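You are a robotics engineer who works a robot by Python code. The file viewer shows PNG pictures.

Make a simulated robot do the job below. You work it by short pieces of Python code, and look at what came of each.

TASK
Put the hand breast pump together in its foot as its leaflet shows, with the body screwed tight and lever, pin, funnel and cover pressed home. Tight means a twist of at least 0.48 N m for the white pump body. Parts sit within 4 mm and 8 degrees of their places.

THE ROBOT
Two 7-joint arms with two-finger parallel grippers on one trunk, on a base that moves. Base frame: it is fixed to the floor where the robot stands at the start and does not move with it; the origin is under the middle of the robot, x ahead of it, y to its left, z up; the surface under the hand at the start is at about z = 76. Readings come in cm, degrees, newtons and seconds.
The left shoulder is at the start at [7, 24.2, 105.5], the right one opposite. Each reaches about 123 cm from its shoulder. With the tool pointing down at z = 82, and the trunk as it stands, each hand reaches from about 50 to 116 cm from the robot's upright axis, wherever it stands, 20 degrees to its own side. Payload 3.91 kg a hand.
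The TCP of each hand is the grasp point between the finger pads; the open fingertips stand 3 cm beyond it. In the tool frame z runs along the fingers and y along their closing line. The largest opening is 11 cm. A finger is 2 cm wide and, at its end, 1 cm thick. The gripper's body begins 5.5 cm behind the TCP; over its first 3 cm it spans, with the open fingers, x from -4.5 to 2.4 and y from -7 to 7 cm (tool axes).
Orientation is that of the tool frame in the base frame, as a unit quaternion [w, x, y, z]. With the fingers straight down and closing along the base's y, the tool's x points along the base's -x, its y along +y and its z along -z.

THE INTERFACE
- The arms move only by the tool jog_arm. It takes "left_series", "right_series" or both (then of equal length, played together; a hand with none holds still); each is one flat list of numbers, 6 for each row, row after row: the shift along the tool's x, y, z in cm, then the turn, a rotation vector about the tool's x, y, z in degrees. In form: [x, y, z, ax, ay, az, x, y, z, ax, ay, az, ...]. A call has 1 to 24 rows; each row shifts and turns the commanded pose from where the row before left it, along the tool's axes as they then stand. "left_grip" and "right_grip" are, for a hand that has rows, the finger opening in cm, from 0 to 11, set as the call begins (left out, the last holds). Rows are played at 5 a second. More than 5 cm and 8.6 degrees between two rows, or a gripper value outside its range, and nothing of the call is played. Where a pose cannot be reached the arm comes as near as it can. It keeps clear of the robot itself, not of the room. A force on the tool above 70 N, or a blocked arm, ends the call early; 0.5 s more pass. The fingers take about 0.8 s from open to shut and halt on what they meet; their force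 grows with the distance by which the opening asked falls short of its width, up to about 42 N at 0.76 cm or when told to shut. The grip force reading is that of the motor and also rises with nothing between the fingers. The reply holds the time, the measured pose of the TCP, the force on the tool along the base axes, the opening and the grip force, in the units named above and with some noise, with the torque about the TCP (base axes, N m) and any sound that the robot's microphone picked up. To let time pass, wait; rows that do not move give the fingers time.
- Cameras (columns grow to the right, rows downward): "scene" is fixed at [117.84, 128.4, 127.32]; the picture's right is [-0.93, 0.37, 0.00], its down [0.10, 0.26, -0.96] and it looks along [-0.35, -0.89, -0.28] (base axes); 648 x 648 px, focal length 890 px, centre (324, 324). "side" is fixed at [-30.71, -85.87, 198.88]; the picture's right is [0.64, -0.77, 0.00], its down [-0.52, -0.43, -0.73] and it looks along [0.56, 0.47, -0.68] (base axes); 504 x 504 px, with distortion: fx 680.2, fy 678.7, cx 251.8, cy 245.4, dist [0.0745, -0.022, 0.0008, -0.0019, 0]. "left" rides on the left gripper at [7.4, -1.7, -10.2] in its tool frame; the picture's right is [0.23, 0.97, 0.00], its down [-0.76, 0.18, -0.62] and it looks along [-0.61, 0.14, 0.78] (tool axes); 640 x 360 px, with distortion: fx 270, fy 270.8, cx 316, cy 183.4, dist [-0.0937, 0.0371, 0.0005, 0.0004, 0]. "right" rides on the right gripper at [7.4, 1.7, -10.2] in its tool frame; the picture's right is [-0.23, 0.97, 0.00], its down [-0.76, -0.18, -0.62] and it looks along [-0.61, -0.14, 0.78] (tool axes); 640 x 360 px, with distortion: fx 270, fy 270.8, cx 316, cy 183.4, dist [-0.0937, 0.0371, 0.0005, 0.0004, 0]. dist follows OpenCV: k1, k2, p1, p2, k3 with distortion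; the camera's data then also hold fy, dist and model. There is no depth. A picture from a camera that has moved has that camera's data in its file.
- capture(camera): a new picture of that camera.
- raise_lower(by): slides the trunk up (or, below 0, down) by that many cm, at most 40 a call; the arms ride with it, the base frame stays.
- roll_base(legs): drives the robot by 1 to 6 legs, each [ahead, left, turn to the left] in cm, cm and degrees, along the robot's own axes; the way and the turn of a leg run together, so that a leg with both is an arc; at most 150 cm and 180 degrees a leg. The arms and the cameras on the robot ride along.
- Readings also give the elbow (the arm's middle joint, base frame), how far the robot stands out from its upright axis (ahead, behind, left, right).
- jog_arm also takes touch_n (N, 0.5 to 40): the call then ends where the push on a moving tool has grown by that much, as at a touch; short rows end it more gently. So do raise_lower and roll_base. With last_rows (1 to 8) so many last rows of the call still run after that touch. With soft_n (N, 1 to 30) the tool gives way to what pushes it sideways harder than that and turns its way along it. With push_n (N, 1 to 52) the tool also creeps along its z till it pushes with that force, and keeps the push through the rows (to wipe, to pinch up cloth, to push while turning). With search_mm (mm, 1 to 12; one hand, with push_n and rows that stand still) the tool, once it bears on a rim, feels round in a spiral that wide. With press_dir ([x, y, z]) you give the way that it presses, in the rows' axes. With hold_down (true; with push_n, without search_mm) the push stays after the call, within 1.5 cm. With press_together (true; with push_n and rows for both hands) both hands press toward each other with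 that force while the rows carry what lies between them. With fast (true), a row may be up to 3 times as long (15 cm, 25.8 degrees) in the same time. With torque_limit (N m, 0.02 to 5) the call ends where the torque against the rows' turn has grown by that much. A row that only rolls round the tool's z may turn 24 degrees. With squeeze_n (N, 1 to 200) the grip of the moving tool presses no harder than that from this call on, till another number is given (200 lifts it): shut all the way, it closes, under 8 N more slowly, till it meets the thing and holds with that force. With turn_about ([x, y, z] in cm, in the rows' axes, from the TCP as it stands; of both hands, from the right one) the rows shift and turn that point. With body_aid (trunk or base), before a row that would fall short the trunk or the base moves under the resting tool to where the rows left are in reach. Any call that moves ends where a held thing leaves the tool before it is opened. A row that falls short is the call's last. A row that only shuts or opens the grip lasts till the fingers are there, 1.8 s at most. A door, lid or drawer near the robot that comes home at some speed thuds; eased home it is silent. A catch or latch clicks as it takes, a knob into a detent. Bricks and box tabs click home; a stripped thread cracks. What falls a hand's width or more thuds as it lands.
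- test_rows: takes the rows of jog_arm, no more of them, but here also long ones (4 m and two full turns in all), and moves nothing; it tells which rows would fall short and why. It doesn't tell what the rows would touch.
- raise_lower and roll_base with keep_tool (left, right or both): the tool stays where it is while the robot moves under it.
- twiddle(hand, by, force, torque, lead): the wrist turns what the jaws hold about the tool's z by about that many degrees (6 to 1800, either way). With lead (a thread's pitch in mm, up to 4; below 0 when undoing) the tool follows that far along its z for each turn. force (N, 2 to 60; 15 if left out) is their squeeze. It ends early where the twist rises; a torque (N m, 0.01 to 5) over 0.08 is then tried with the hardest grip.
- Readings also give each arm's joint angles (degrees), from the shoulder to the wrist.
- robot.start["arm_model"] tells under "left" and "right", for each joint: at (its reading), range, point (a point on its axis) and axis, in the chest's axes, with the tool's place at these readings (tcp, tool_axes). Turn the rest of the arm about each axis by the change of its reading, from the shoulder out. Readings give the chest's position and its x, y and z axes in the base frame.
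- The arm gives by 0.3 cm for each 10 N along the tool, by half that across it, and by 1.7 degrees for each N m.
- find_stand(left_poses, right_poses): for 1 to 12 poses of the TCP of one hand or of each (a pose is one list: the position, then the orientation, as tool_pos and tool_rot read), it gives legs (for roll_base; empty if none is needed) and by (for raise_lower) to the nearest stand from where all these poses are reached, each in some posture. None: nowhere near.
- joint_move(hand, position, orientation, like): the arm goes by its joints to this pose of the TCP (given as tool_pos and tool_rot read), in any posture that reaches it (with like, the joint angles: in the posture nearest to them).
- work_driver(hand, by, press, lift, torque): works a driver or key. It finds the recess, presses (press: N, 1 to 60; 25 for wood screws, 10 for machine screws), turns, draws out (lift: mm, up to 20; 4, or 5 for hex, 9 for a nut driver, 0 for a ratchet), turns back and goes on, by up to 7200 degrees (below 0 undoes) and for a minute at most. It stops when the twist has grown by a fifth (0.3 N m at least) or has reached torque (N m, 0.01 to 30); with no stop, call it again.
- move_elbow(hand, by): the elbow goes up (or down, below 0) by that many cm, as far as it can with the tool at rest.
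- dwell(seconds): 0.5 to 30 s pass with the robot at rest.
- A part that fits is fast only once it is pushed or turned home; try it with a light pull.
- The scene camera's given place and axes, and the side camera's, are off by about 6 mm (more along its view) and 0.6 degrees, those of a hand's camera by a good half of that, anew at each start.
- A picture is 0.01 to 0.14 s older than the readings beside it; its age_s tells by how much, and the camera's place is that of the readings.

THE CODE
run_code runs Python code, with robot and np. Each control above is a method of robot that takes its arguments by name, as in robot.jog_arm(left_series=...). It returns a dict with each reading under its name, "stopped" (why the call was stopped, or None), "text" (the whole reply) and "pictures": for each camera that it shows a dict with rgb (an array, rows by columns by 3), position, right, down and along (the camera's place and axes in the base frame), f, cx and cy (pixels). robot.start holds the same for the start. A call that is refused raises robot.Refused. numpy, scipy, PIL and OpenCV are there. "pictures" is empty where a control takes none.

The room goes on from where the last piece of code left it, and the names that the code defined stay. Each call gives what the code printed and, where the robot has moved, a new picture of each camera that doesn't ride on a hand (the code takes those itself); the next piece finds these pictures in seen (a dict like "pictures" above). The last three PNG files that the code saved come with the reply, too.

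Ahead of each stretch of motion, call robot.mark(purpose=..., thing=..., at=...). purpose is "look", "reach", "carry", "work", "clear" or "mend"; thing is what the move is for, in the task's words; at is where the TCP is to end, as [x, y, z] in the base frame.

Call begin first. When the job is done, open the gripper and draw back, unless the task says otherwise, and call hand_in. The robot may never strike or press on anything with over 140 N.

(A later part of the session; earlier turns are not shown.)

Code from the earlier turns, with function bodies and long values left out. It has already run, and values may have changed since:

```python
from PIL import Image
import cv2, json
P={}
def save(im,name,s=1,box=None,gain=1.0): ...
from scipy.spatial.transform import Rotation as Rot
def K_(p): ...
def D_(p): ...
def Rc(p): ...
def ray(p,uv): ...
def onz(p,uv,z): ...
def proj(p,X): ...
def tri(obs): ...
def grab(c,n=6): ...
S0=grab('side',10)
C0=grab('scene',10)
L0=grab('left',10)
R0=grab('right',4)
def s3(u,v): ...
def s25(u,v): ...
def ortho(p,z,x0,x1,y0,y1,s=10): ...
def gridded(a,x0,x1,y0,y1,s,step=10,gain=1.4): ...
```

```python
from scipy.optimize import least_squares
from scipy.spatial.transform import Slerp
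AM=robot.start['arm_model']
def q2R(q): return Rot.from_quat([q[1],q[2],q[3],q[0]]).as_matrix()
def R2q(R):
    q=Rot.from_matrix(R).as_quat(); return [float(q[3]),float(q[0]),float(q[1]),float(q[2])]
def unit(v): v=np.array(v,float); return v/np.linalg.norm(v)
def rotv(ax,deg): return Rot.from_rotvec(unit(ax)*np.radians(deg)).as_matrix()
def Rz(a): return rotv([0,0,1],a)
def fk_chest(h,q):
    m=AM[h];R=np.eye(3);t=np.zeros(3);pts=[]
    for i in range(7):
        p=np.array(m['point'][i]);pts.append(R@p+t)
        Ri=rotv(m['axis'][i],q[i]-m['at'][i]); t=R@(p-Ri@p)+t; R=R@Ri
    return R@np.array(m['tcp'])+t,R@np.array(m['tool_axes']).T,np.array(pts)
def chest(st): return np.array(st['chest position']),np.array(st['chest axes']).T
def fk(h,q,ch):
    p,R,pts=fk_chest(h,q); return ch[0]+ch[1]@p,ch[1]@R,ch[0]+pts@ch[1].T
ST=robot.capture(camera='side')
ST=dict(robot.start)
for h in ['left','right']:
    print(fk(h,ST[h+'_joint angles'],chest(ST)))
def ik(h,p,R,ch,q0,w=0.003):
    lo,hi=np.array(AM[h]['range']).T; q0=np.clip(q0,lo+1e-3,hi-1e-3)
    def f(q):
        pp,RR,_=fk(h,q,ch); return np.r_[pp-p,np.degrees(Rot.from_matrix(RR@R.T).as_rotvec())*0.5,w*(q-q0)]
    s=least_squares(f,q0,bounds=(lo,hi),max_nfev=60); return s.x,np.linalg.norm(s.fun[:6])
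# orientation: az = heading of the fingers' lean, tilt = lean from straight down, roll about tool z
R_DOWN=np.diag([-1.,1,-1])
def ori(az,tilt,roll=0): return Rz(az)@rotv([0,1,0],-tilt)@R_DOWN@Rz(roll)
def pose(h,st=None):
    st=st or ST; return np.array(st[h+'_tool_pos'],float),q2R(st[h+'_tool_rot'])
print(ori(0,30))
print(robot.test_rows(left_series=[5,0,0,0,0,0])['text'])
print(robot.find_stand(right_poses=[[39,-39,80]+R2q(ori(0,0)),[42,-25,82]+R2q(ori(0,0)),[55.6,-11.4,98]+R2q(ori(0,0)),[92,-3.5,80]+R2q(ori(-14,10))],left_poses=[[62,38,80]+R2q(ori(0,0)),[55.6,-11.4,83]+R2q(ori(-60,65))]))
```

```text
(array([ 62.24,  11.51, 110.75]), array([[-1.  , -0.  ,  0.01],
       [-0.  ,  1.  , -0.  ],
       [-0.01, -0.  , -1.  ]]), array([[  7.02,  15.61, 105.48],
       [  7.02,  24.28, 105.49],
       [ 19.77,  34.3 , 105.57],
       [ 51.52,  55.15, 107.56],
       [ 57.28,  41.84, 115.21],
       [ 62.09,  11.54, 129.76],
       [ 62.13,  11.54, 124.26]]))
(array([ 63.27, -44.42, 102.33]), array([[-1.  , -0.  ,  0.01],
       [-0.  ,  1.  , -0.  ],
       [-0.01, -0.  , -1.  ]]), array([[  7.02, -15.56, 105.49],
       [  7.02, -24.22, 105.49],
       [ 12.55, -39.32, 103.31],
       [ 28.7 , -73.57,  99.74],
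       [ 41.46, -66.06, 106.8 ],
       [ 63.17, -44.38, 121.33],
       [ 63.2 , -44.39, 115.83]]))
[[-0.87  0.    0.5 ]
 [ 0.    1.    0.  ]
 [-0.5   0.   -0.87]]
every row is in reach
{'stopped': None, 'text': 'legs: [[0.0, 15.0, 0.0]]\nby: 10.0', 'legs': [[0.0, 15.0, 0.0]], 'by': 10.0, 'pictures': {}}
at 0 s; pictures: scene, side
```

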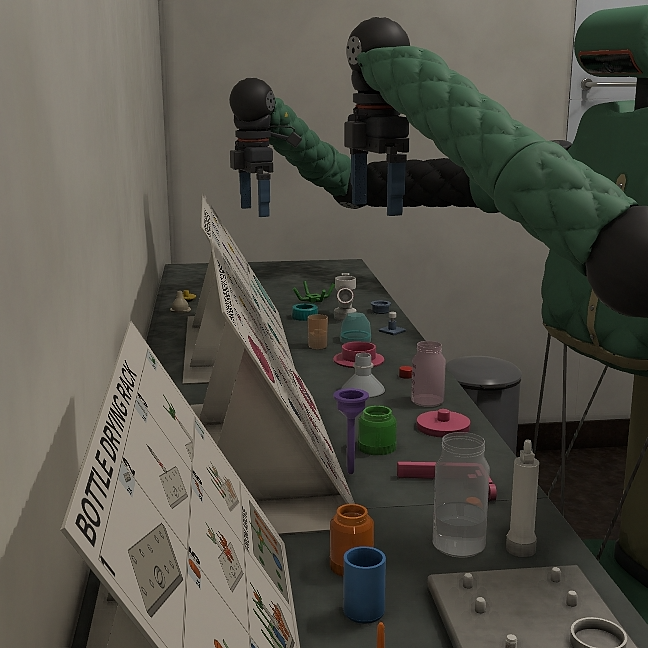

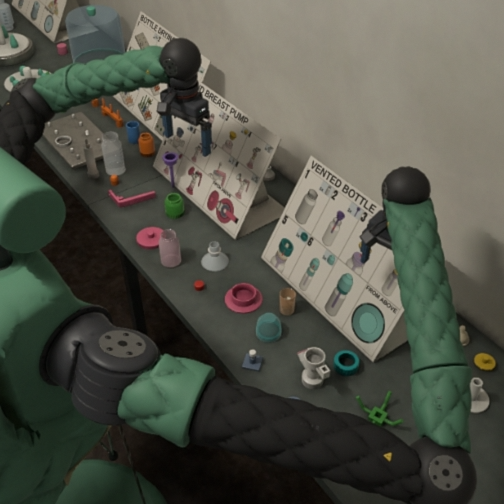

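```python
r=robot.capture(camera='left'); print(r.keys()); print(r['text'])
ps=np.array([robot.capture(camera='left')['pictures']['left']['position'] for _ in range(10)]); print(ps.mean(0),ps.std(0))
from scipy.interpolate import CubicSpline
from scipy.spatial.transform import RotationSpline
def dense(p0,R0,wps,smooth=True,N=400):
    ps=[np.array(p0,float)]+[np.array(w[0],float) for w in wps]; Rs=[R0]+[w[1] for w in wps]
    t=[0]
    for i in range(1,len(ps)):
        t.append(t[-1]+max(np.linalg.norm(ps[i]-ps[i-1])/5,np.degrees(Rot.from_matrix(Rs[i-1].T@Rs[i]).magnitude())/8.6,1e-3))
    t=np.array(t); tt=np.linspace(0,t[-1],N); ps=np.array(ps)
    Pp=np.stack([np.interp(tt,t,ps[:,k]) for k in range(3)],1); RR=Slerp(t,Rot.from_matrix(Rs))(np.clip(tt,0,t[-1]))
    if smooth and len(ps)>2:   # round the corners
        Q=RR.as_quat()
        for i in range(1,N):
            if Q[i]@Q[i-1]<0: Q[i]*=-1
        w=max(2,int(N*min(1.0,0.45*np.diff(t).min()+0.3)/t[-1])); w=min(w,N//3)
        def sm(A):
            B=np.r_[2*A[0]-A[w:0:-1],A,2*A[-1]-A[-2:-w-2:-1]]; k=np.hanning(2*w+3)[1:-1];k/=k.sum()
            return np.stack([np.convolve(B[:,j],k,'valid') for j in range(A.shape[1])],1)
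        Pp=sm(Pp); RR=Rot.from_quat(sm(Q))
    return Pp,RR
def cost(Pp,RR,step,ang):
    d=np.maximum(np.linalg.norm(np.diff(Pp,axis=0),axis=1)/step,np.degrees((RR[:-1].inv()*RR[1:]).magnitude())/ang)
    return np.r_[0,np.cumsum(d+1e-9)]
def sample(Pp,RR,n,step,ang):
    c=cost(Pp,RR,step,ang); s=np.linspace(0,c[-1],n+1); 
    Pq=np.stack([np.interp(s,c,Pp[:,k]) for k in range(3)],1); Rq=Slerp(c,RR)(np.clip(s,0,c[-1])).as_matrix()
    return Pq,Rq
def torows(Pq,Rq):
    rows=[]
    for i in range(1,len(Pq)):
        rows.append(np.r_[Rq[i-1].T@(Pq[i]-Pq[i-1]),np.degrees(Rot.from_matrix(Rq[i-1].T@Rq[i]).as_rotvec())])
    return np.array(rows)
def plan(step=4.0,ang=8.3,smooth=True,start=None,**W):
    D={h:dense(*((start or {}).get(h) or pose(h)),w,smooth) for h,w in W.items()}
    n=max(int(np.ceil(cost(*D[h],step,ang)[-1]-1e-3)) for h in D); n=max(n,1)
    S={h:sample(*D[h],n,step,ang) for h in D}
    return {h:torows(*S[h]) for h in S},S
def flat(r): return [float(x) for x in np.array(r).ravel()]
def test(rows):
    n=len(next(iter(rows.values()))); k=int(np.ceil(n/24)); out={}
    for h,r in rows.items():
        if k>1:
            m=[]
            for i in range(0,n,k):
                p=np.zeros(3);R=np.eye(3)
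                for x in r[i:i+k]: p=p+R@x[:3]; R=R@Rot.from_rotvec(np.radians(x[3:])).as_matrix()
                m.append(np.r_[p,np.degrees(Rot.from_matrix(R).as_rotvec())])
            r=m
        out[h+'_series']=flat(r)
    return '%d rows: '%n+robot.test_rows(**out)['text']
def upd(r,show=True):
    global ST
    ST=dict(ST); ST.update({k:v for k,v in r.items() if k!='pictures'})
    if show: rep(r)
    return r
def rep(r):
    print('t',r.get('t'),'stopped:',r.get('stopped'))
    for h in ['left','right']:
        if h+'_tool_pos' in r:
            print(' ',h,r[h+'_tool_pos'],r[h+'_tool_rot'],'F',r[h+'_wrist_force'],'T',r[h+'_wrist_torque'],'open',r[h+'_opening'],r[h+'_gripper_force'],'q',r.get(h+'_joint angles'))
    keys=('t:','left_','right_','trunk travel','robot x','stands out','chest')
    ex=[l for l in r['text'].split('\n') if not l.startswith(keys)]
    if ex: print('  ',' | '.join(ex))
def play(rows,grips=None,show=True,**kw):
    n=len(next(iter(rows.values()))); k=int(np.ceil(n/24)); m=int(np.ceil(n/k))
    for i in range(0,n,m):
        a={h+'_series':flat(r[i:i+m]) for h,r in rows.items()}
        if i==0 and grips: a.update({h+'_grip':float(g) for h,g in grips.items()})
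        r=upd(robot.jog_arm(**a,**kw),False)
        if r['stopped']: break
    if show: rep(r)
    return r
CAMOFF={'left':np.array([7.4,-1.7,-10.2]),'right':np.array([7.4,1.7,-10.2])}
CAMR={'left':q2R(robot.start['left_tool_rot']).T@Rc(L0),'right':q2R(robot.start['right_tool_rot']).T@Rc(R0)}
def vcam(h,p,R):
    c=dict(L0); M=R@CAMR[h]; c.update(position=np.array(p)+R@CAMOFF[h],right=M[:,0],down=M[:,1],along=M[:,2]); return c
BR=np.array([69.86,3.63,77.16]);TR=np.array([85.45,1.7,101.6]);BL=np.array([78.7,44.6,77.16]);TL=BL+TR-BR
def simview(h,p,R,lines,pts=()):
    im=np.ascontiguousarray((L0 if h=='left' else R0)['rgb'].astype(np.uint8)); c=vcam(h,p,R)
    for a,b in lines:
        uv=proj(c,np.linspace(a,b,20)); cv2.polylines(im,[uv.astype(np.int32)],False,(255,255,0),1)
    for x in pts:
        u=proj(c,x)[0]; cv2.circle(im,(int(u[0]),int(u[1])),4,(255,0,0),-1)
    return im
ll=[(BL+(BR-BL)*i/4,TL+(TR-TL)*i/4) for i in range(5)]+[(BL+(TL-BL)*f,BR+(TR-BR)*f) for f in (0,.3,.6,.9)]
cands=[([62,24,96],ori(-15,82,180)),([60,22,96],ori(-15,85,180)),([64,24,99],ori(-15,75,180)),([60,18,100],ori(-10,72,180))]
ims=[simview('left',p,R,ll,[[93,-3.5,77]]) for p,R in cands]
save(np.vstack([np.hstack(ims[:2]),np.hstack(ims[2:])]),'v.png',1.2)
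for sgn in (1,-1):
    p,R=cands[0]
    rows,S=plan(left=[([62,18,104],ori(-8,40,90*sgn)),(p,R)])
    print(sgn,test(rows))
    q=np.array(ST['left_joint angles'])
    for a,b in zip(*S['left']): q,e=ik('left',a,b,chest(ST),q)
    print(q,e)
```

```text
dict_keys(['stopped', 'text', 'taken', 'pictures'])
taken
[ 55.71   9.65 120.14] [0. 0. 0.]
1 25 rows: left hand would fall short: row 6, 7, 8, 9, 10, 11, 12, 13 (row 6: joint 3, 7 at its end (1 is at the shoulder); short by 0.7 cm and 8.0 degrees; the last pose is in reach with the trunk moved by 10.0 cm; with body_aid the robot looks for a place from which the rows are in reach)
[ 138.78   -3.03 -147.    144.   -143.16   99.48 -172.  ] 24.70994269074603
-1 23 rows: left hand would fall short: row 19, 20, 21, 22, 23 (row 19: joint 4 at its end (1 is at the shoulder); short by 0.6 cm and 6.0 degrees; the last pose is in reach with the trunk moved by 10.0 cm; with body_aid the robot looks for a place from which the rows are in reach)
[  16.06   45.56  -14.4   144.   -164.     59.95   38.7 ] 1.6435479240968585
at 0 s; pictures: scene, side, v.png
```

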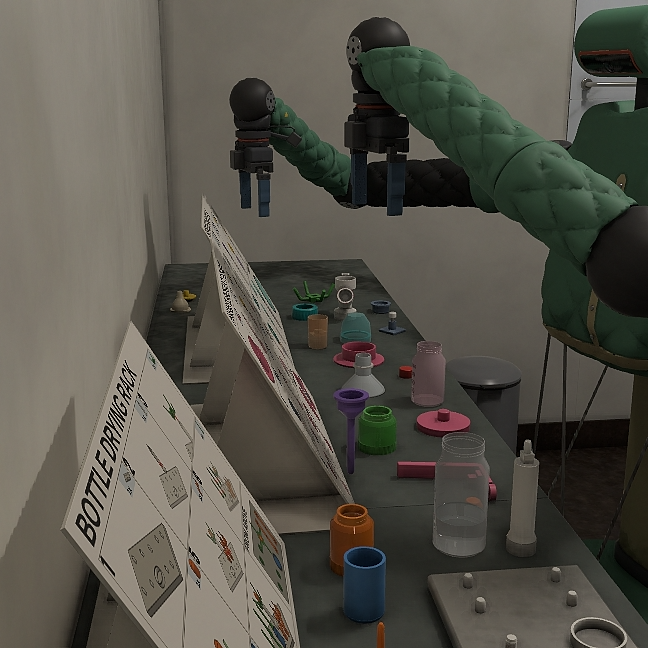

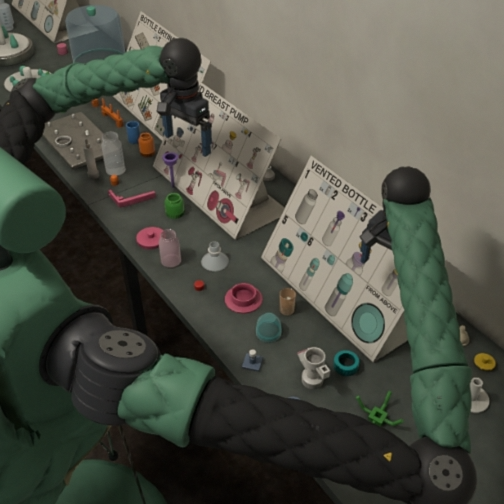

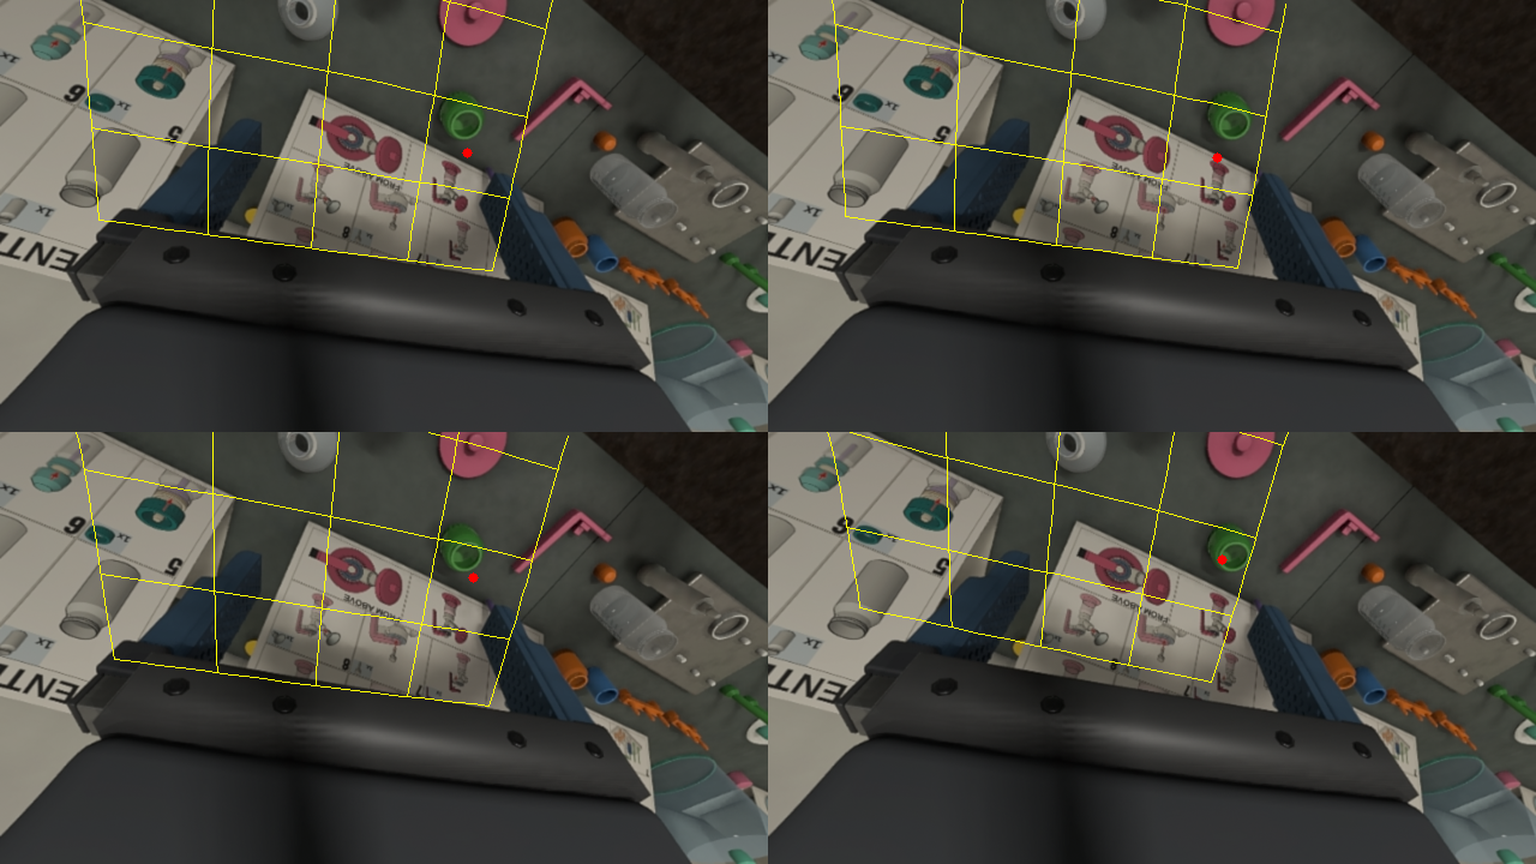

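```python
save(S0,'s.png',8,(180,220,400,420),1.4)
save(C0,'c.png',8,(270,255,450,405),1.7)
save(C0,'c2.png',5,(140,240,300,440),1.9)
```

```text
at 0 s; pictures: s.png, c.png, c2.png
```

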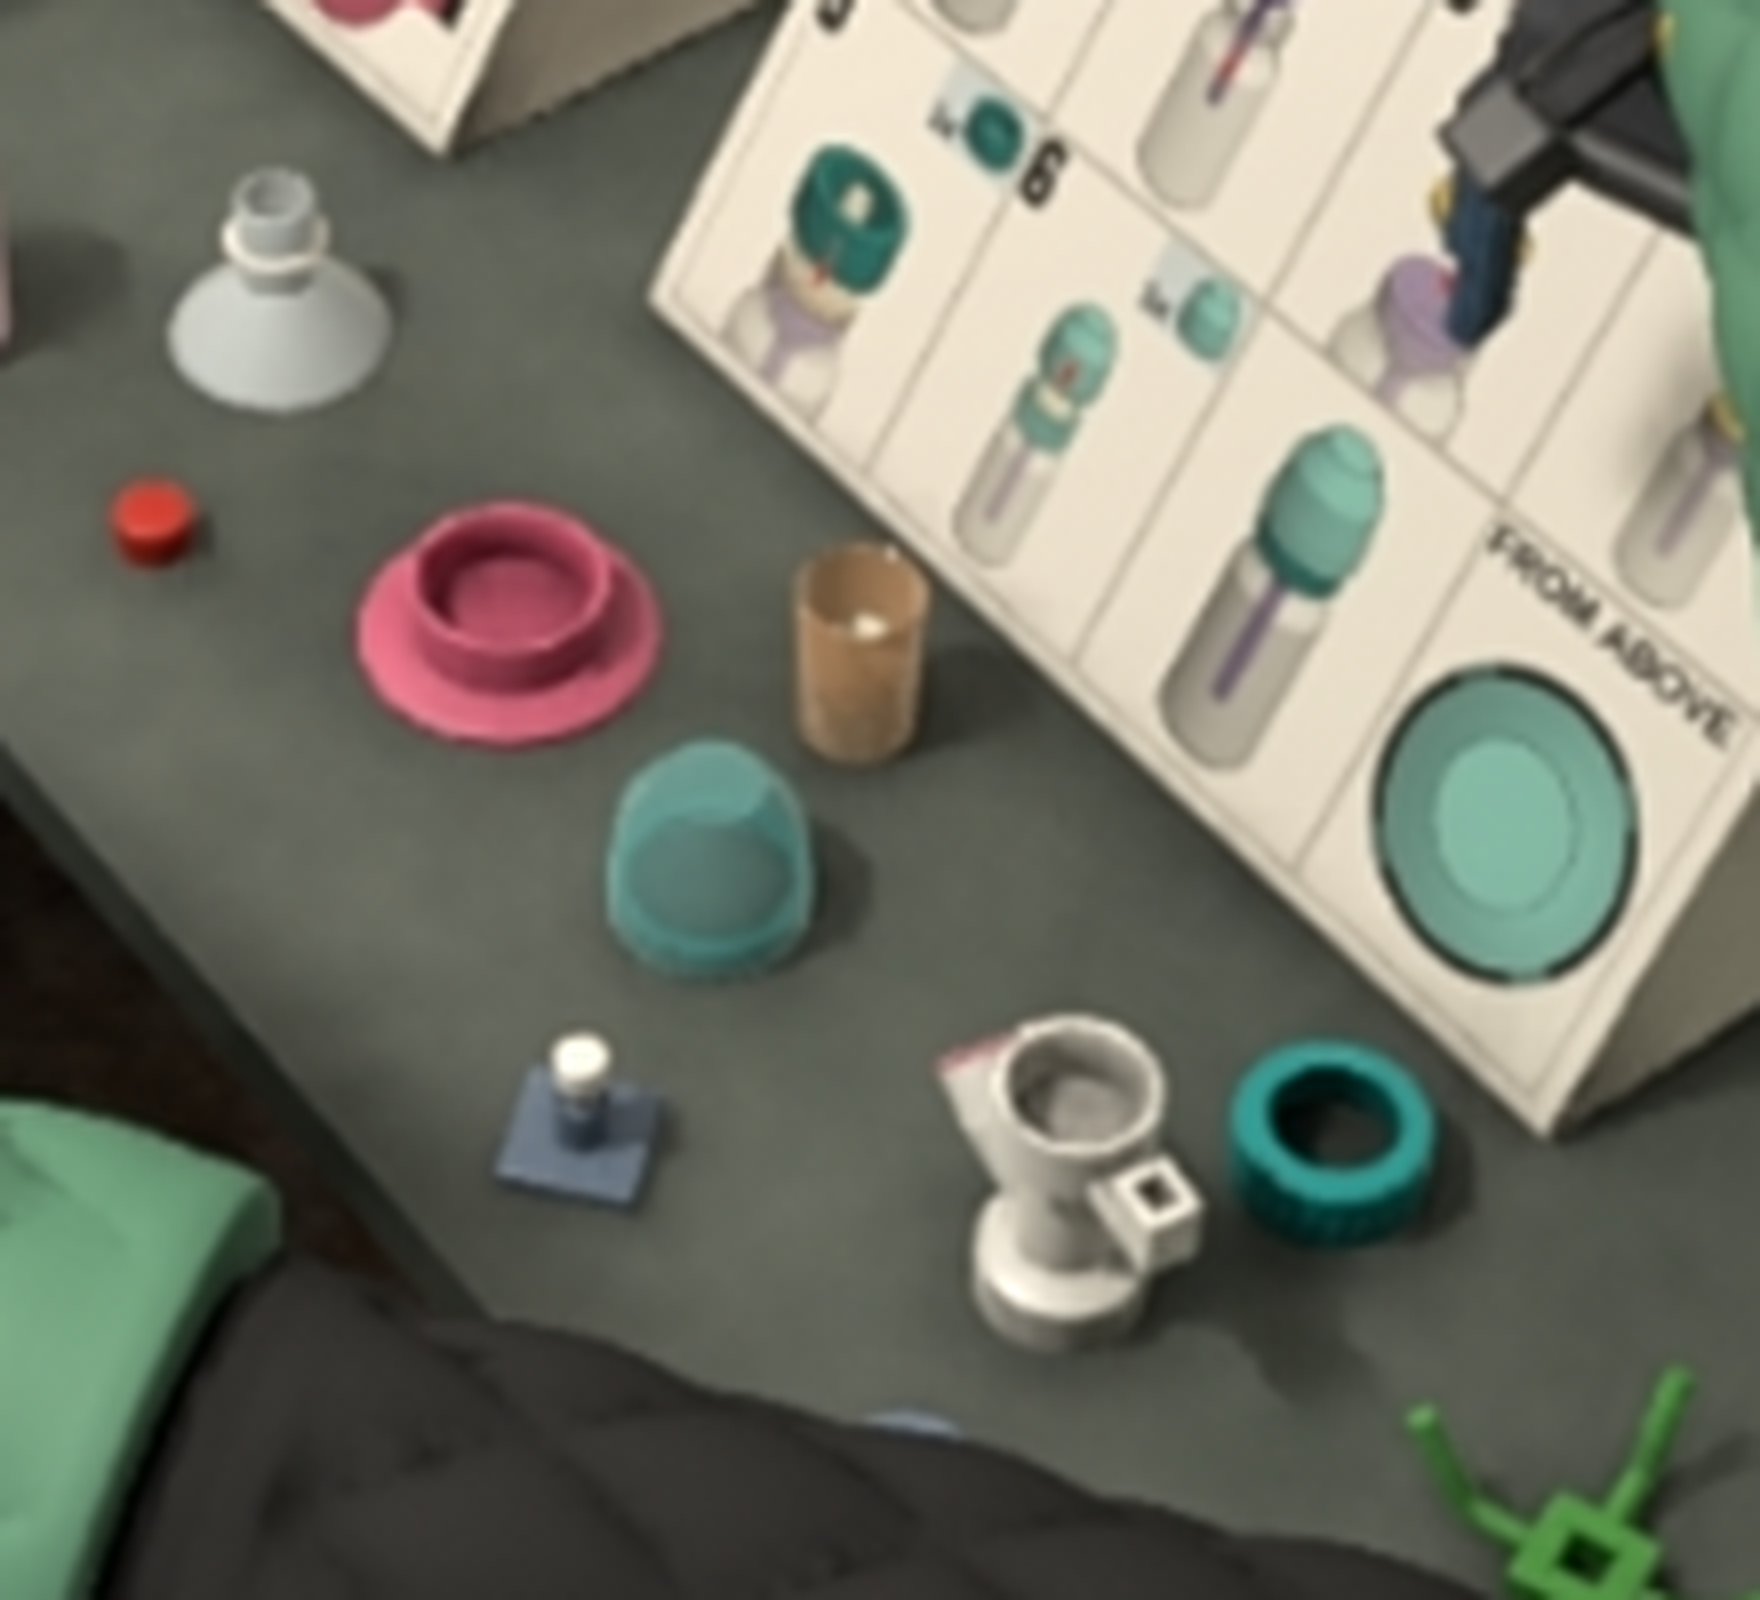

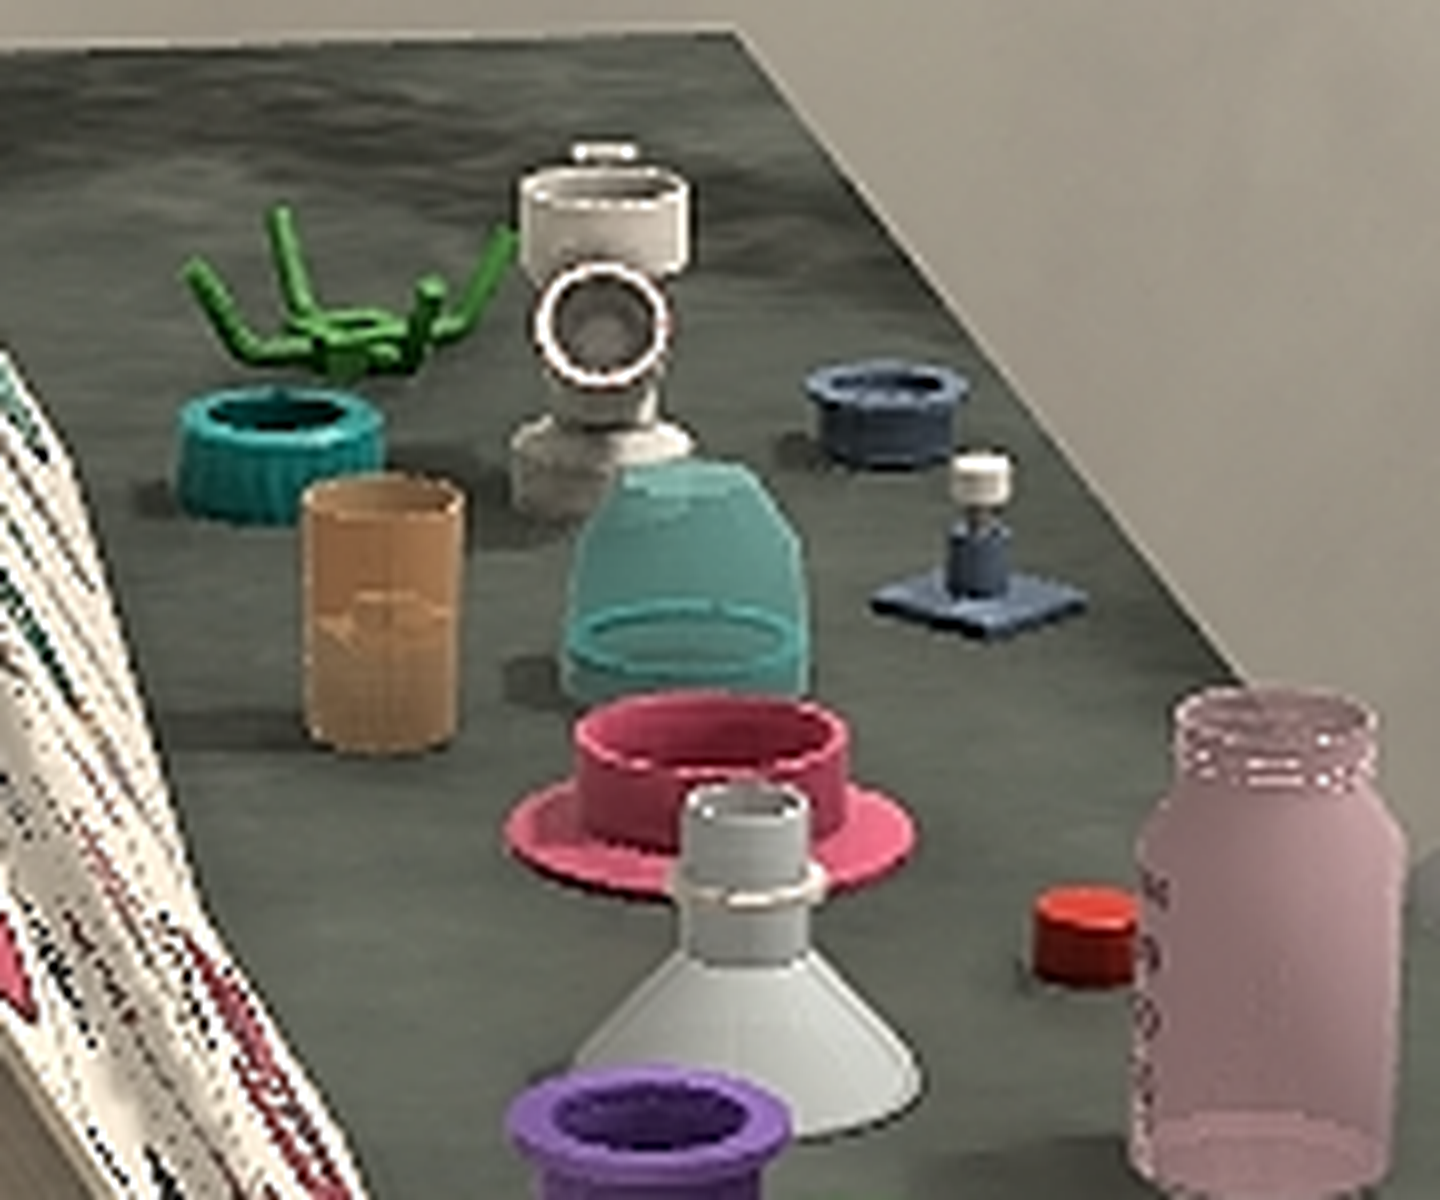

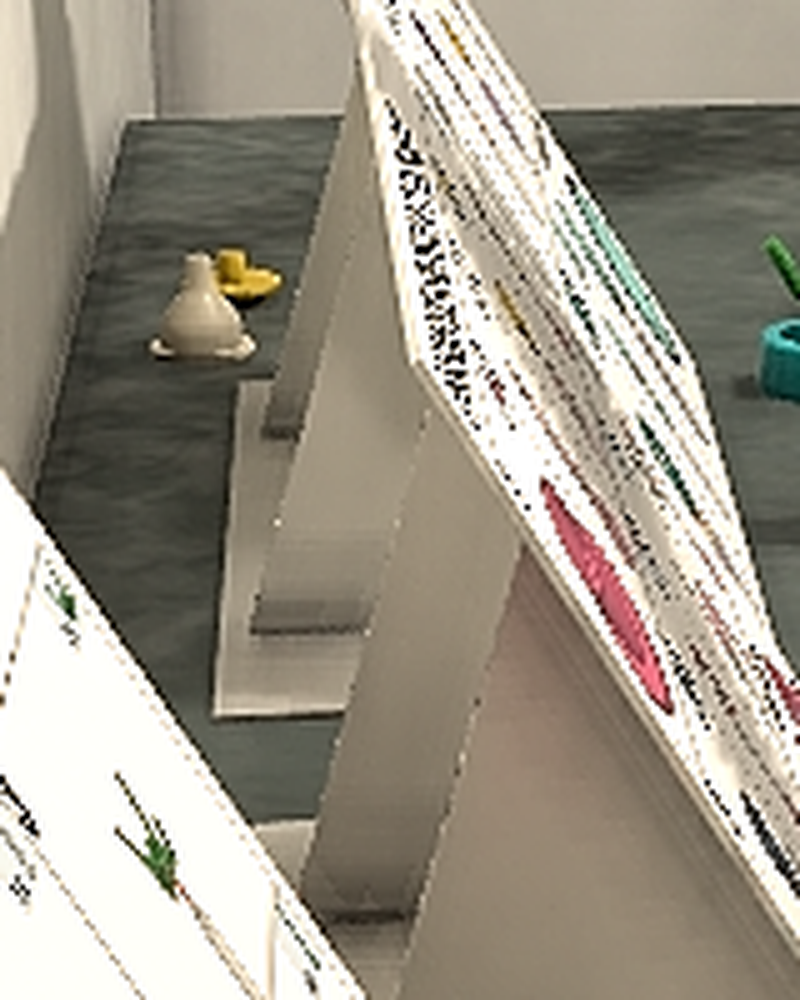

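```python
robot.mark(purpose='reach',thing='bottle (trunk to working height)',at=[63.2,11.2,110.2])
r=upd(robot.raise_lower(by=20,keep_tool='left'))
print(r['text'])
S1=grab('side',4);R1=grab('right',4)
save(S1,'s.png',4,(220,220,504,504),1.4)
save(R1,'r.png',2.5,None,1.5)
```

```text
t 3.7 stopped: None
  left [63.16, 11.22, 110.23] [-0.001, 0.0, 1.0, 0.0] F [0.2, 0.9, -0.3] T [-0.03, -0.03, 0.01] open 11.0 0.0 q [76.8, 42.1, -69.3, 122.4, -92.5, 105.1, -101.7]
  right [64.28, -44.65, 121.61] [-0.001, 0.0, 1.0, 0.001] F [0.3, 0.4, 0.6] T [-0.02, -0.01, 0.0] open 11.01 0.0 q [68.5, 68.5, -45.1, 115.8, -86.5, 115.4, -135.1]
t: 3.7
left_tool_pos: [63.16, 11.22, 110.23]
left_tool_rot: [-0.001, 0.0, 1.0, 0.0]
left_wrist_force: [0.2, 0.9, -0.3]
left_wrist_torque: [-0.03, -0.03, 0.01]
left_opening: 11.0
left_gripper_force: 0.0
left_joint angles: [76.8, 42.1, -69.3, 122.4, -92.5, 105.1, -101.7]
left_elbow: [48.61, 58.16, 116.7]
right_tool_pos: [64.28, -44.65, 121.61]
right_tool_rot: [-0.001, 0.0, 1.0, 0.001]
right_wrist_force: [0.3, 0.4, 0.6]
right_wrist_torque: [-0.02, -0.01, 0.0]
right_opening: 11.01
right_gripper_force: 0.0
right_joint angles: [68.5, 68.5, -45.1, 115.8, -86.5, 115.4, -135.1]
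right_elbow: [28.41, -73.33, 119.47]
trunk travel left (down, up): [-70.0, 24.0]
robot x, y, heading: [-0.01, 0.27, -0.3]
stands out: [70.9, 27.0, 66.7, 83.4]
chest position: [1.04, -0.25, 125.15]
chest axes: [[1.0, 0.0, -0.0085], [0.0, 1.0, 0.0019], [0.0085, -0.0019, 1.0]]
at 4 s; pictures: scene, side, s.png, r.png
```

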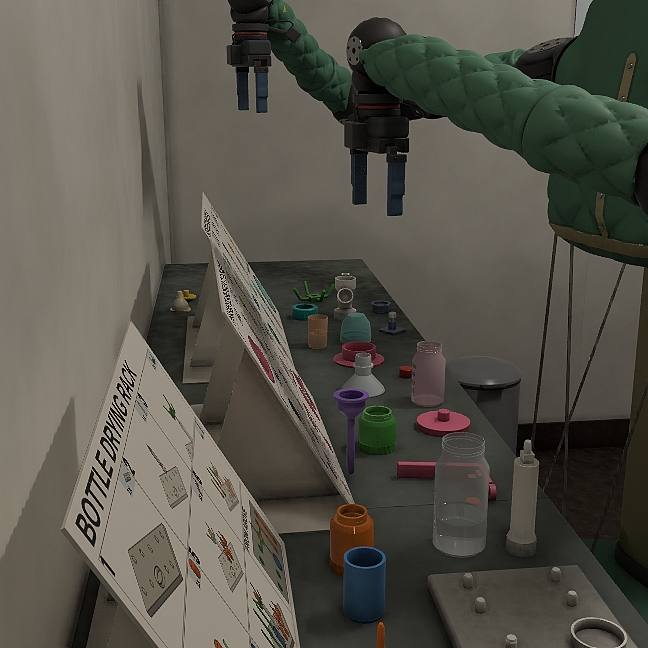

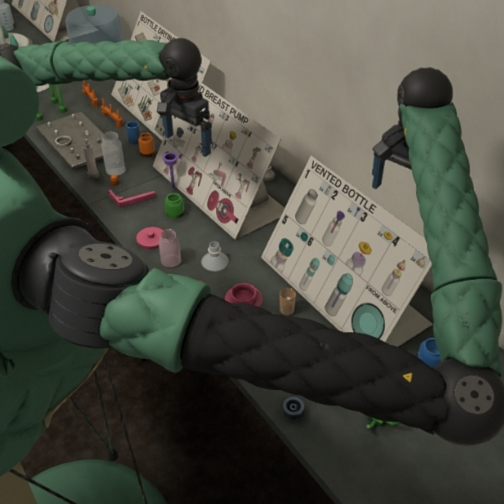

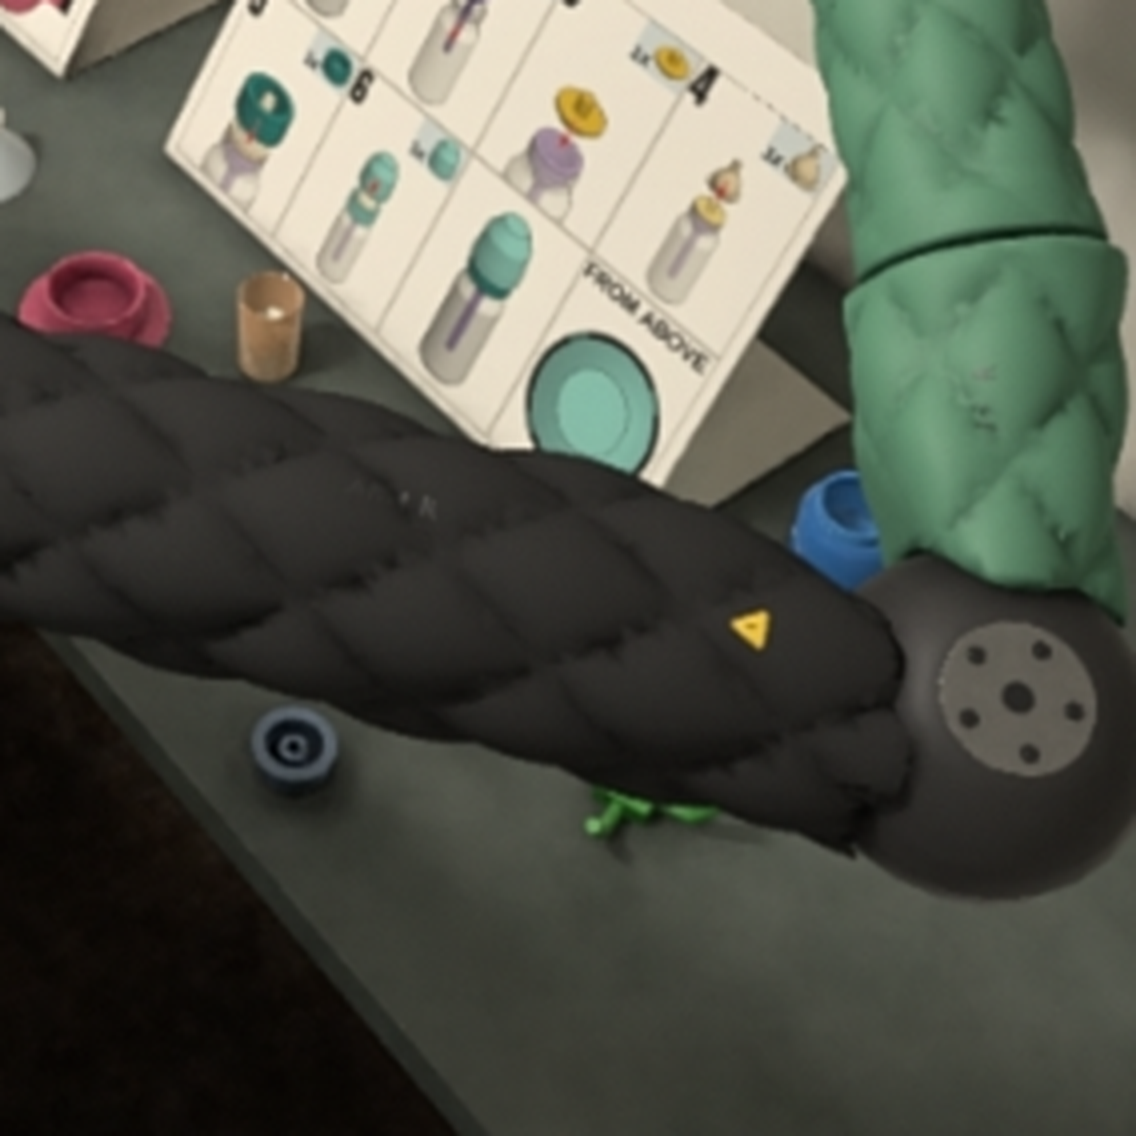

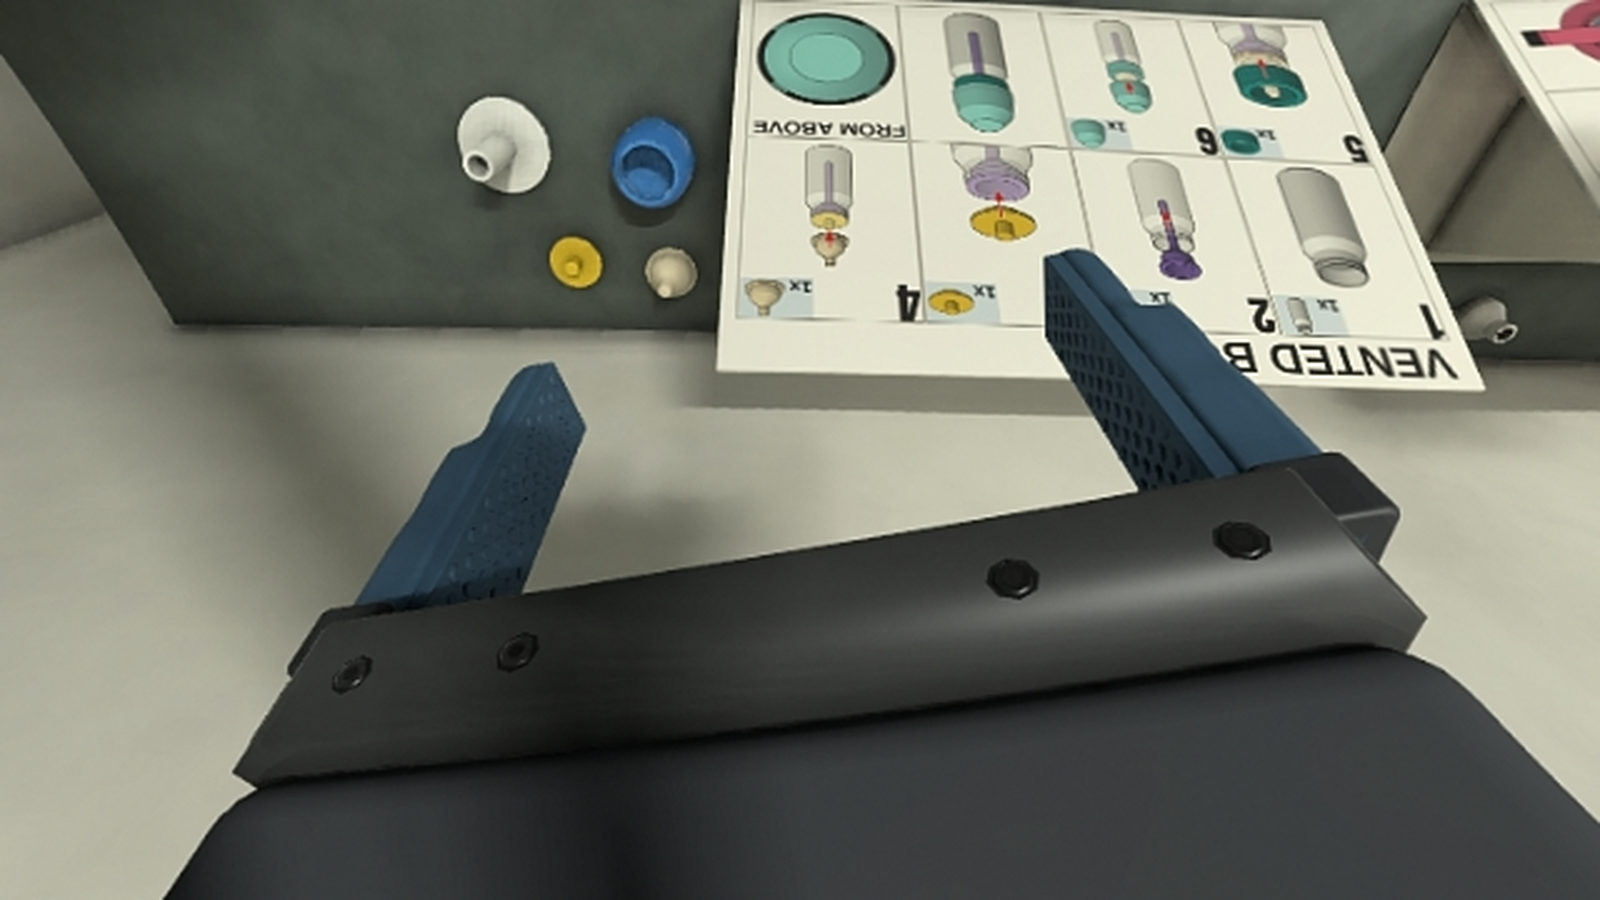

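```python
def track(h,S,st=None,verbose=False):
    st=st or ST; q=np.array(st[h+'_joint angles'],float); out=[]
    for a,b in zip(*S[h]):
        q,e=ik(h,a,b,chest(st),q); out.append((q.copy(),e,fk(h,q,chest(st))[2][3]))
        if verbose: print(a,np.round(q),round(e,2),np.round(out[-1][2]))
    return out
ims=[]
for p,R in [([63,21,96.5],ori(-17,86,180)),([62,16,97],ori(-10,85,180))]:
    ims.append(simview('left',p,R,ll,[[93,-3.5,77]]))
    rows,S=plan(left=[([63,16,104],ori(-10,43,-90)),(p,R)])
    print(test(rows))
    o=track('left',S); print(o[-1])
    rows,S=plan(left=[([63,16,104],ori(-10,43,-90)),(p,R),([49,17,86],ori(-45,80,180)),([53,13,82.5],ori(-45,80,180)),([54.6,-10.4,90],ori(-45,80,180)),([54.6,-10.4,83],ori(-45,80,180))])
    print(test(rows))
o=track('left',S,verbose=True)
save(np.hstack(ims),'v.png',1.2)
```

```text
23 rows: every row is in reach
(array([  -8.48,   16.63,   -5.44,  135.17, -164.  ,   37.38,    2.26]), np.float64(0.00020073314570413645), array([ 3.14, 39.35, 73.32]))
36 rows: every row is in reach
23 rows: left hand would fall short: row 18, 23 (row 18: joint 5 at its end (1 is at the shoulder); short by 0.4 cm and 6.0 degrees; another posture of the arm reaches the last pose; with body_aid the robot looks for a place from which the rows are in reach)
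(array([ -10.19,  -23.  ,    4.49,  137.01, -158.8 ,   48.23,  -38.68]), np.float64(0.00016978385114328884), array([ 1.95,  3.35, 75.47]))
36 rows: left hand would fall short: row 9, 10, 11, 12 (row 9: joint 5 at its end (1 is at the shoulder); short by 0.5 cm and 8.0 degrees; another posture of the arm reaches the last pose; with body_aid the robot looks for a place from which the rows are in reach)
[ 63.16  11.22 110.23] [  77.   42.  -70.  121.  -93.  105. -103.] 0.0 [ 49.  58. 117.]
[ 63.15  11.65 109.66] [ 75.  43. -68. 123. -95. 101. -97.] 0.0 [ 48.  59. 116.]
[ 63.13  12.09 109.1 ] [ 73.  45. -68. 125. -98.  98. -90.] 0.0 [ 46.  60. 115.]
[ 63.12  12.52 108.53] [  72.   47.  -67.  126. -102.   95.  -84.] 0.0 [ 45.  61. 114.]
[ 63.1   12.96 107.96] [  70.   48.  -66.  128. -106.   92.  -77.] 0.0 [ 44.  62. 113.]
[ 63.09  13.39 107.4 ] [  68.   50.  -65.  130. -110.   90.  -70.] 0.0 [ 43.  63. 113.]
[ 63.07  13.83 106.83] [  66.   51.  -64.  132. -115.   88.  -63.] 0.0 [ 41.  64. 112.]
[ 63.06  14.26 106.26] [  64.   52.  -64.  133. -120.   86.  -56.] 0.0 [ 40.  65. 111.]
[ 63.04  14.7  105.7 ] [  62.   52.  -63.  135. -126.   85.  -48.] 0.0 [ 39.  65. 110.]
[ 63.03  15.13 105.13] [  59.   53.  -63.  136. -132.   85.  -40.] 0.0 [ 39.  65. 109.]
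[ 63.01  15.57 104.56] [  57.   53.  -62.  137. -138.   86.  -33.] 0.0 [ 38.  65. 108.]
[ 62.99  15.94 103.98] [  55.   53.  -61.  138. -144.   86.  -25.] 0.0 [ 37.  65. 106.]
[ 62.91  16.   103.39] [  51.   54.  -60.  139. -147.   82.  -19.] 0.0 [ 35.  66. 105.]
[ 62.83  16.   102.8 ] [  48.   54.  -58.  139. -151.   78.  -13.] 0.0 [ 34.  66. 104.]
[ 62.75  16.   102.22] [  44.   55.  -56.  140. -155.   74.   -6.] 0.0 [ 32.  67. 102.]
[ 62.66  16.   101.64] [  39.   55.  -54.  140. -159.   70.    1.] 0.0 [ 30.  67. 101.]
[ 62.58  16.   101.05] [  32.   53.  -48.  140. -164.   67.    5.] 0.0 [28. 66. 97.]
[ 62.5   16.   100.47] [   5.   19.  -13.  140. -164.   74.  -30.] 0.16 [15. 41. 74.]
[62.41 16.   99.89] [  -0.   -5.   -1.  140. -164.   74.  -50.] 0.24 [11. 19. 71.]
[62.33 16.   99.31] [  -3.   -9.    1.  140. -164.   69.  -48.] 0.0 [ 8. 16. 72.]
[62.25 16.   98.72] [  -5.  -13.    2.  139. -163.   64.  -45.] 0.0 [ 6. 12. 72.]
[62.16 16.   98.14] [  -7.  -16.    3.  139. -162.   58.  -43.] 0.0 [ 5.  9. 73.]
[62.08 16.   97.56] [  -9.  -20.    4.  138. -160.   53.  -41.] 0.0 [ 3.  6. 74.]
[60.93 16.08 96.12] [ -11.  -21.    5.  137. -155.   49.  -40.] 0.0 [ 1.  6. 75.]
[57.97 16.31 93.59] [ -15.  -13.    5.  138. -144.   51.  -41.] 0.0 [-3. 12. 73.]
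[54.99 16.54 91.07] [ -19.   -7.    5.  138. -133.   52.  -45.] 0.0 [-7. 18. 73.]
[52.01 16.77 88.55] [ -22.   -1.    6.  137. -123.   53.  -49.] 0.0 [-10.  24.  74.]
[49.9  16.33 85.64] [ -24.    3.    5.  135. -114.   55.  -55.] 0.0 [-11.  28.  74.]
[51.97 13.89 83.46] [ -22.    2.    3.  131. -116.   54.  -57.] 0.0 [-10.  26.  74.]
[53.17 10.33 83.37] [ -20.   -1.   -0.  130. -121.   54.  -56.] 0.0 [-8. 23. 73.]
[53.44  6.61 84.55] [ -20.   -4.   -4.  131. -126.   54.  -54.] 0.0 [-8. 20. 73.]
[53.69  2.9  85.74] [ -19.   -7.   -7.  131. -131.   54.  -53.] 0.0 [-7. 17. 73.]
[53.94 -0.81 86.93] [ -19.  -10.  -10.  131. -137.   55.  -52.] 0.0 [-7. 14. 74.]
[54.2  -4.52 88.12] [ -19.  -14.  -13.  131. -142.   55.  -51.] 0.0 [-6. 11. 74.]
[54.45 -8.25 89.25] [ -18.  -17.  -16.  130. -146.   55.  -51.] 0.0 [-6.  7. 75.]
[ 54.6  -10.39  86.91] [ -19.  -17.  -18.  127. -146.   51.  -53.] 0.0 [-6.  7. 76.]
[ 54.6 -10.4  83. ] [ -20.  -15.  -17.  123. -142.   47.  -56.] 0.0 [-7.  9. 75.]
at 4 s; pictures: scene, side, v.png
```

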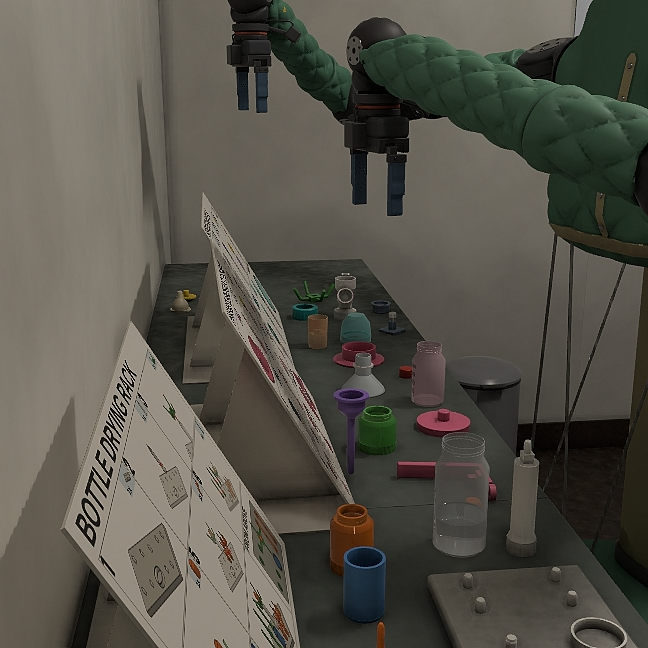

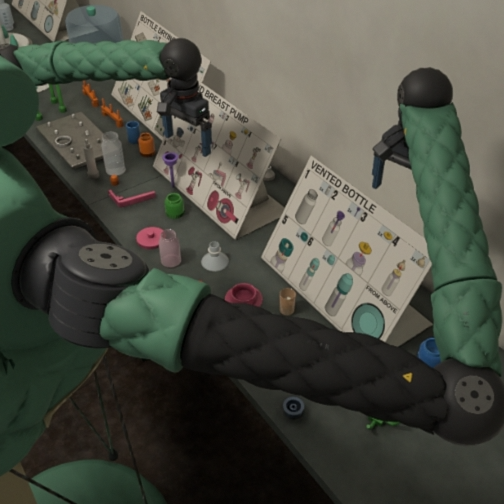

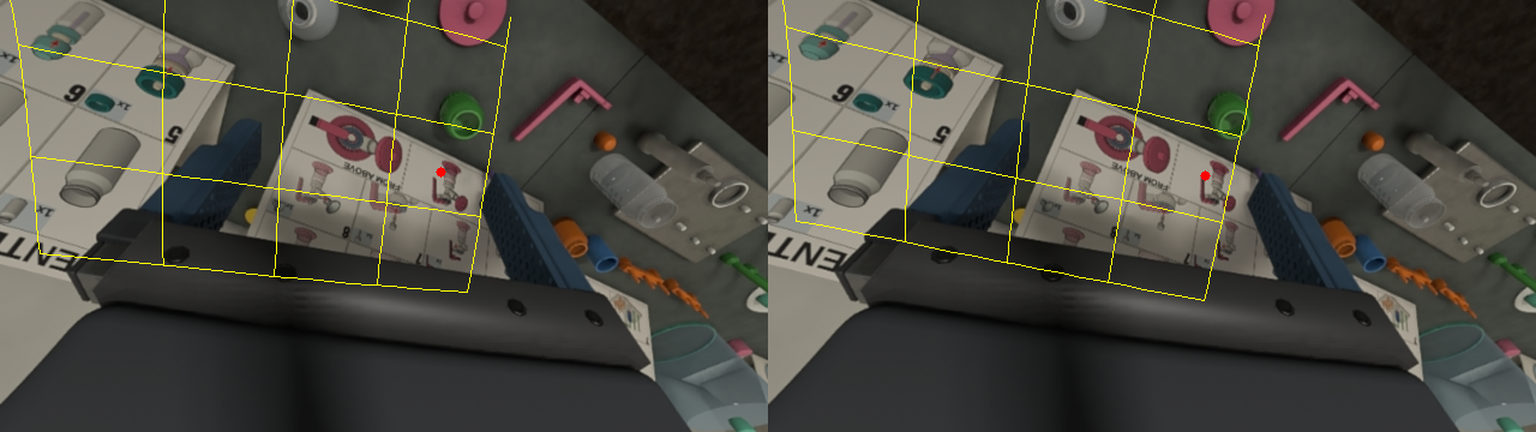

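```python
p,R=[63,22,97.5],ori(-17,82,180)
rows,S=plan(left=[([63.5,16,104],ori(-20,41,-90)),(p,R)])
tx=test(rows); print(tx)
if 'every row' in tx:
    robot.mark(purpose='look',thing='leaflet of the hand breast pump',at=p)
    play(rows); print(ST['left_elbow'])
    L1=grab('left',6)
    save(L1,'l.png',3,(0,0,640,260),1.3)
def rectify(pic,s=36):
    u=np.linspace(-.02,1.02,int(42*s)); v=np.linspace(1.02,-.02,int(29*s)); U,V=np.meshgrid(u,v)
    X=BL+U[...,None]*(BR-BL)+V[...,None]*(TL-BL)
    uv=proj(pic,X.reshape(-1,3)).reshape(U.shape+(2,)).astype(np.float32)
    return cv2.remap(np.asarray(pic['rgb'],np.float32),uv[...,0],uv[...,1],cv2.INTER_LANCZOS4)
save(rectify(L1),'leaf.png',1,None,1.4)
```

```text
22 rows: every row is in reach
t 9.4 stopped: None
  left [63.0, 21.9, 97.68] [0.098, 0.746, -0.112, 0.65] F [0.3, -0.2, 0.5] T [0.02, -0.01, 0.0] open 11.0 0.0 q [-7.2, 19.9, -5.0, 137.2, -163.8, 43.2, 6.0]
  right [64.28, -44.68, 121.63] [-0.001, 0.0, 1.0, 0.001] F [0.3, 0.1, -0.7] T [-0.06, 0.0, 0.01] open 11.01 0.1 q [68.4, 68.3, -45.3, 115.4, -86.8, 115.3, -135.3]
   left joints allow a turn about the tool's z of: [180.0, -70.0]
[4.29, 42.19, 74.47]
at 9 s; pictures: scene, side, l.png, leaf.png
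```

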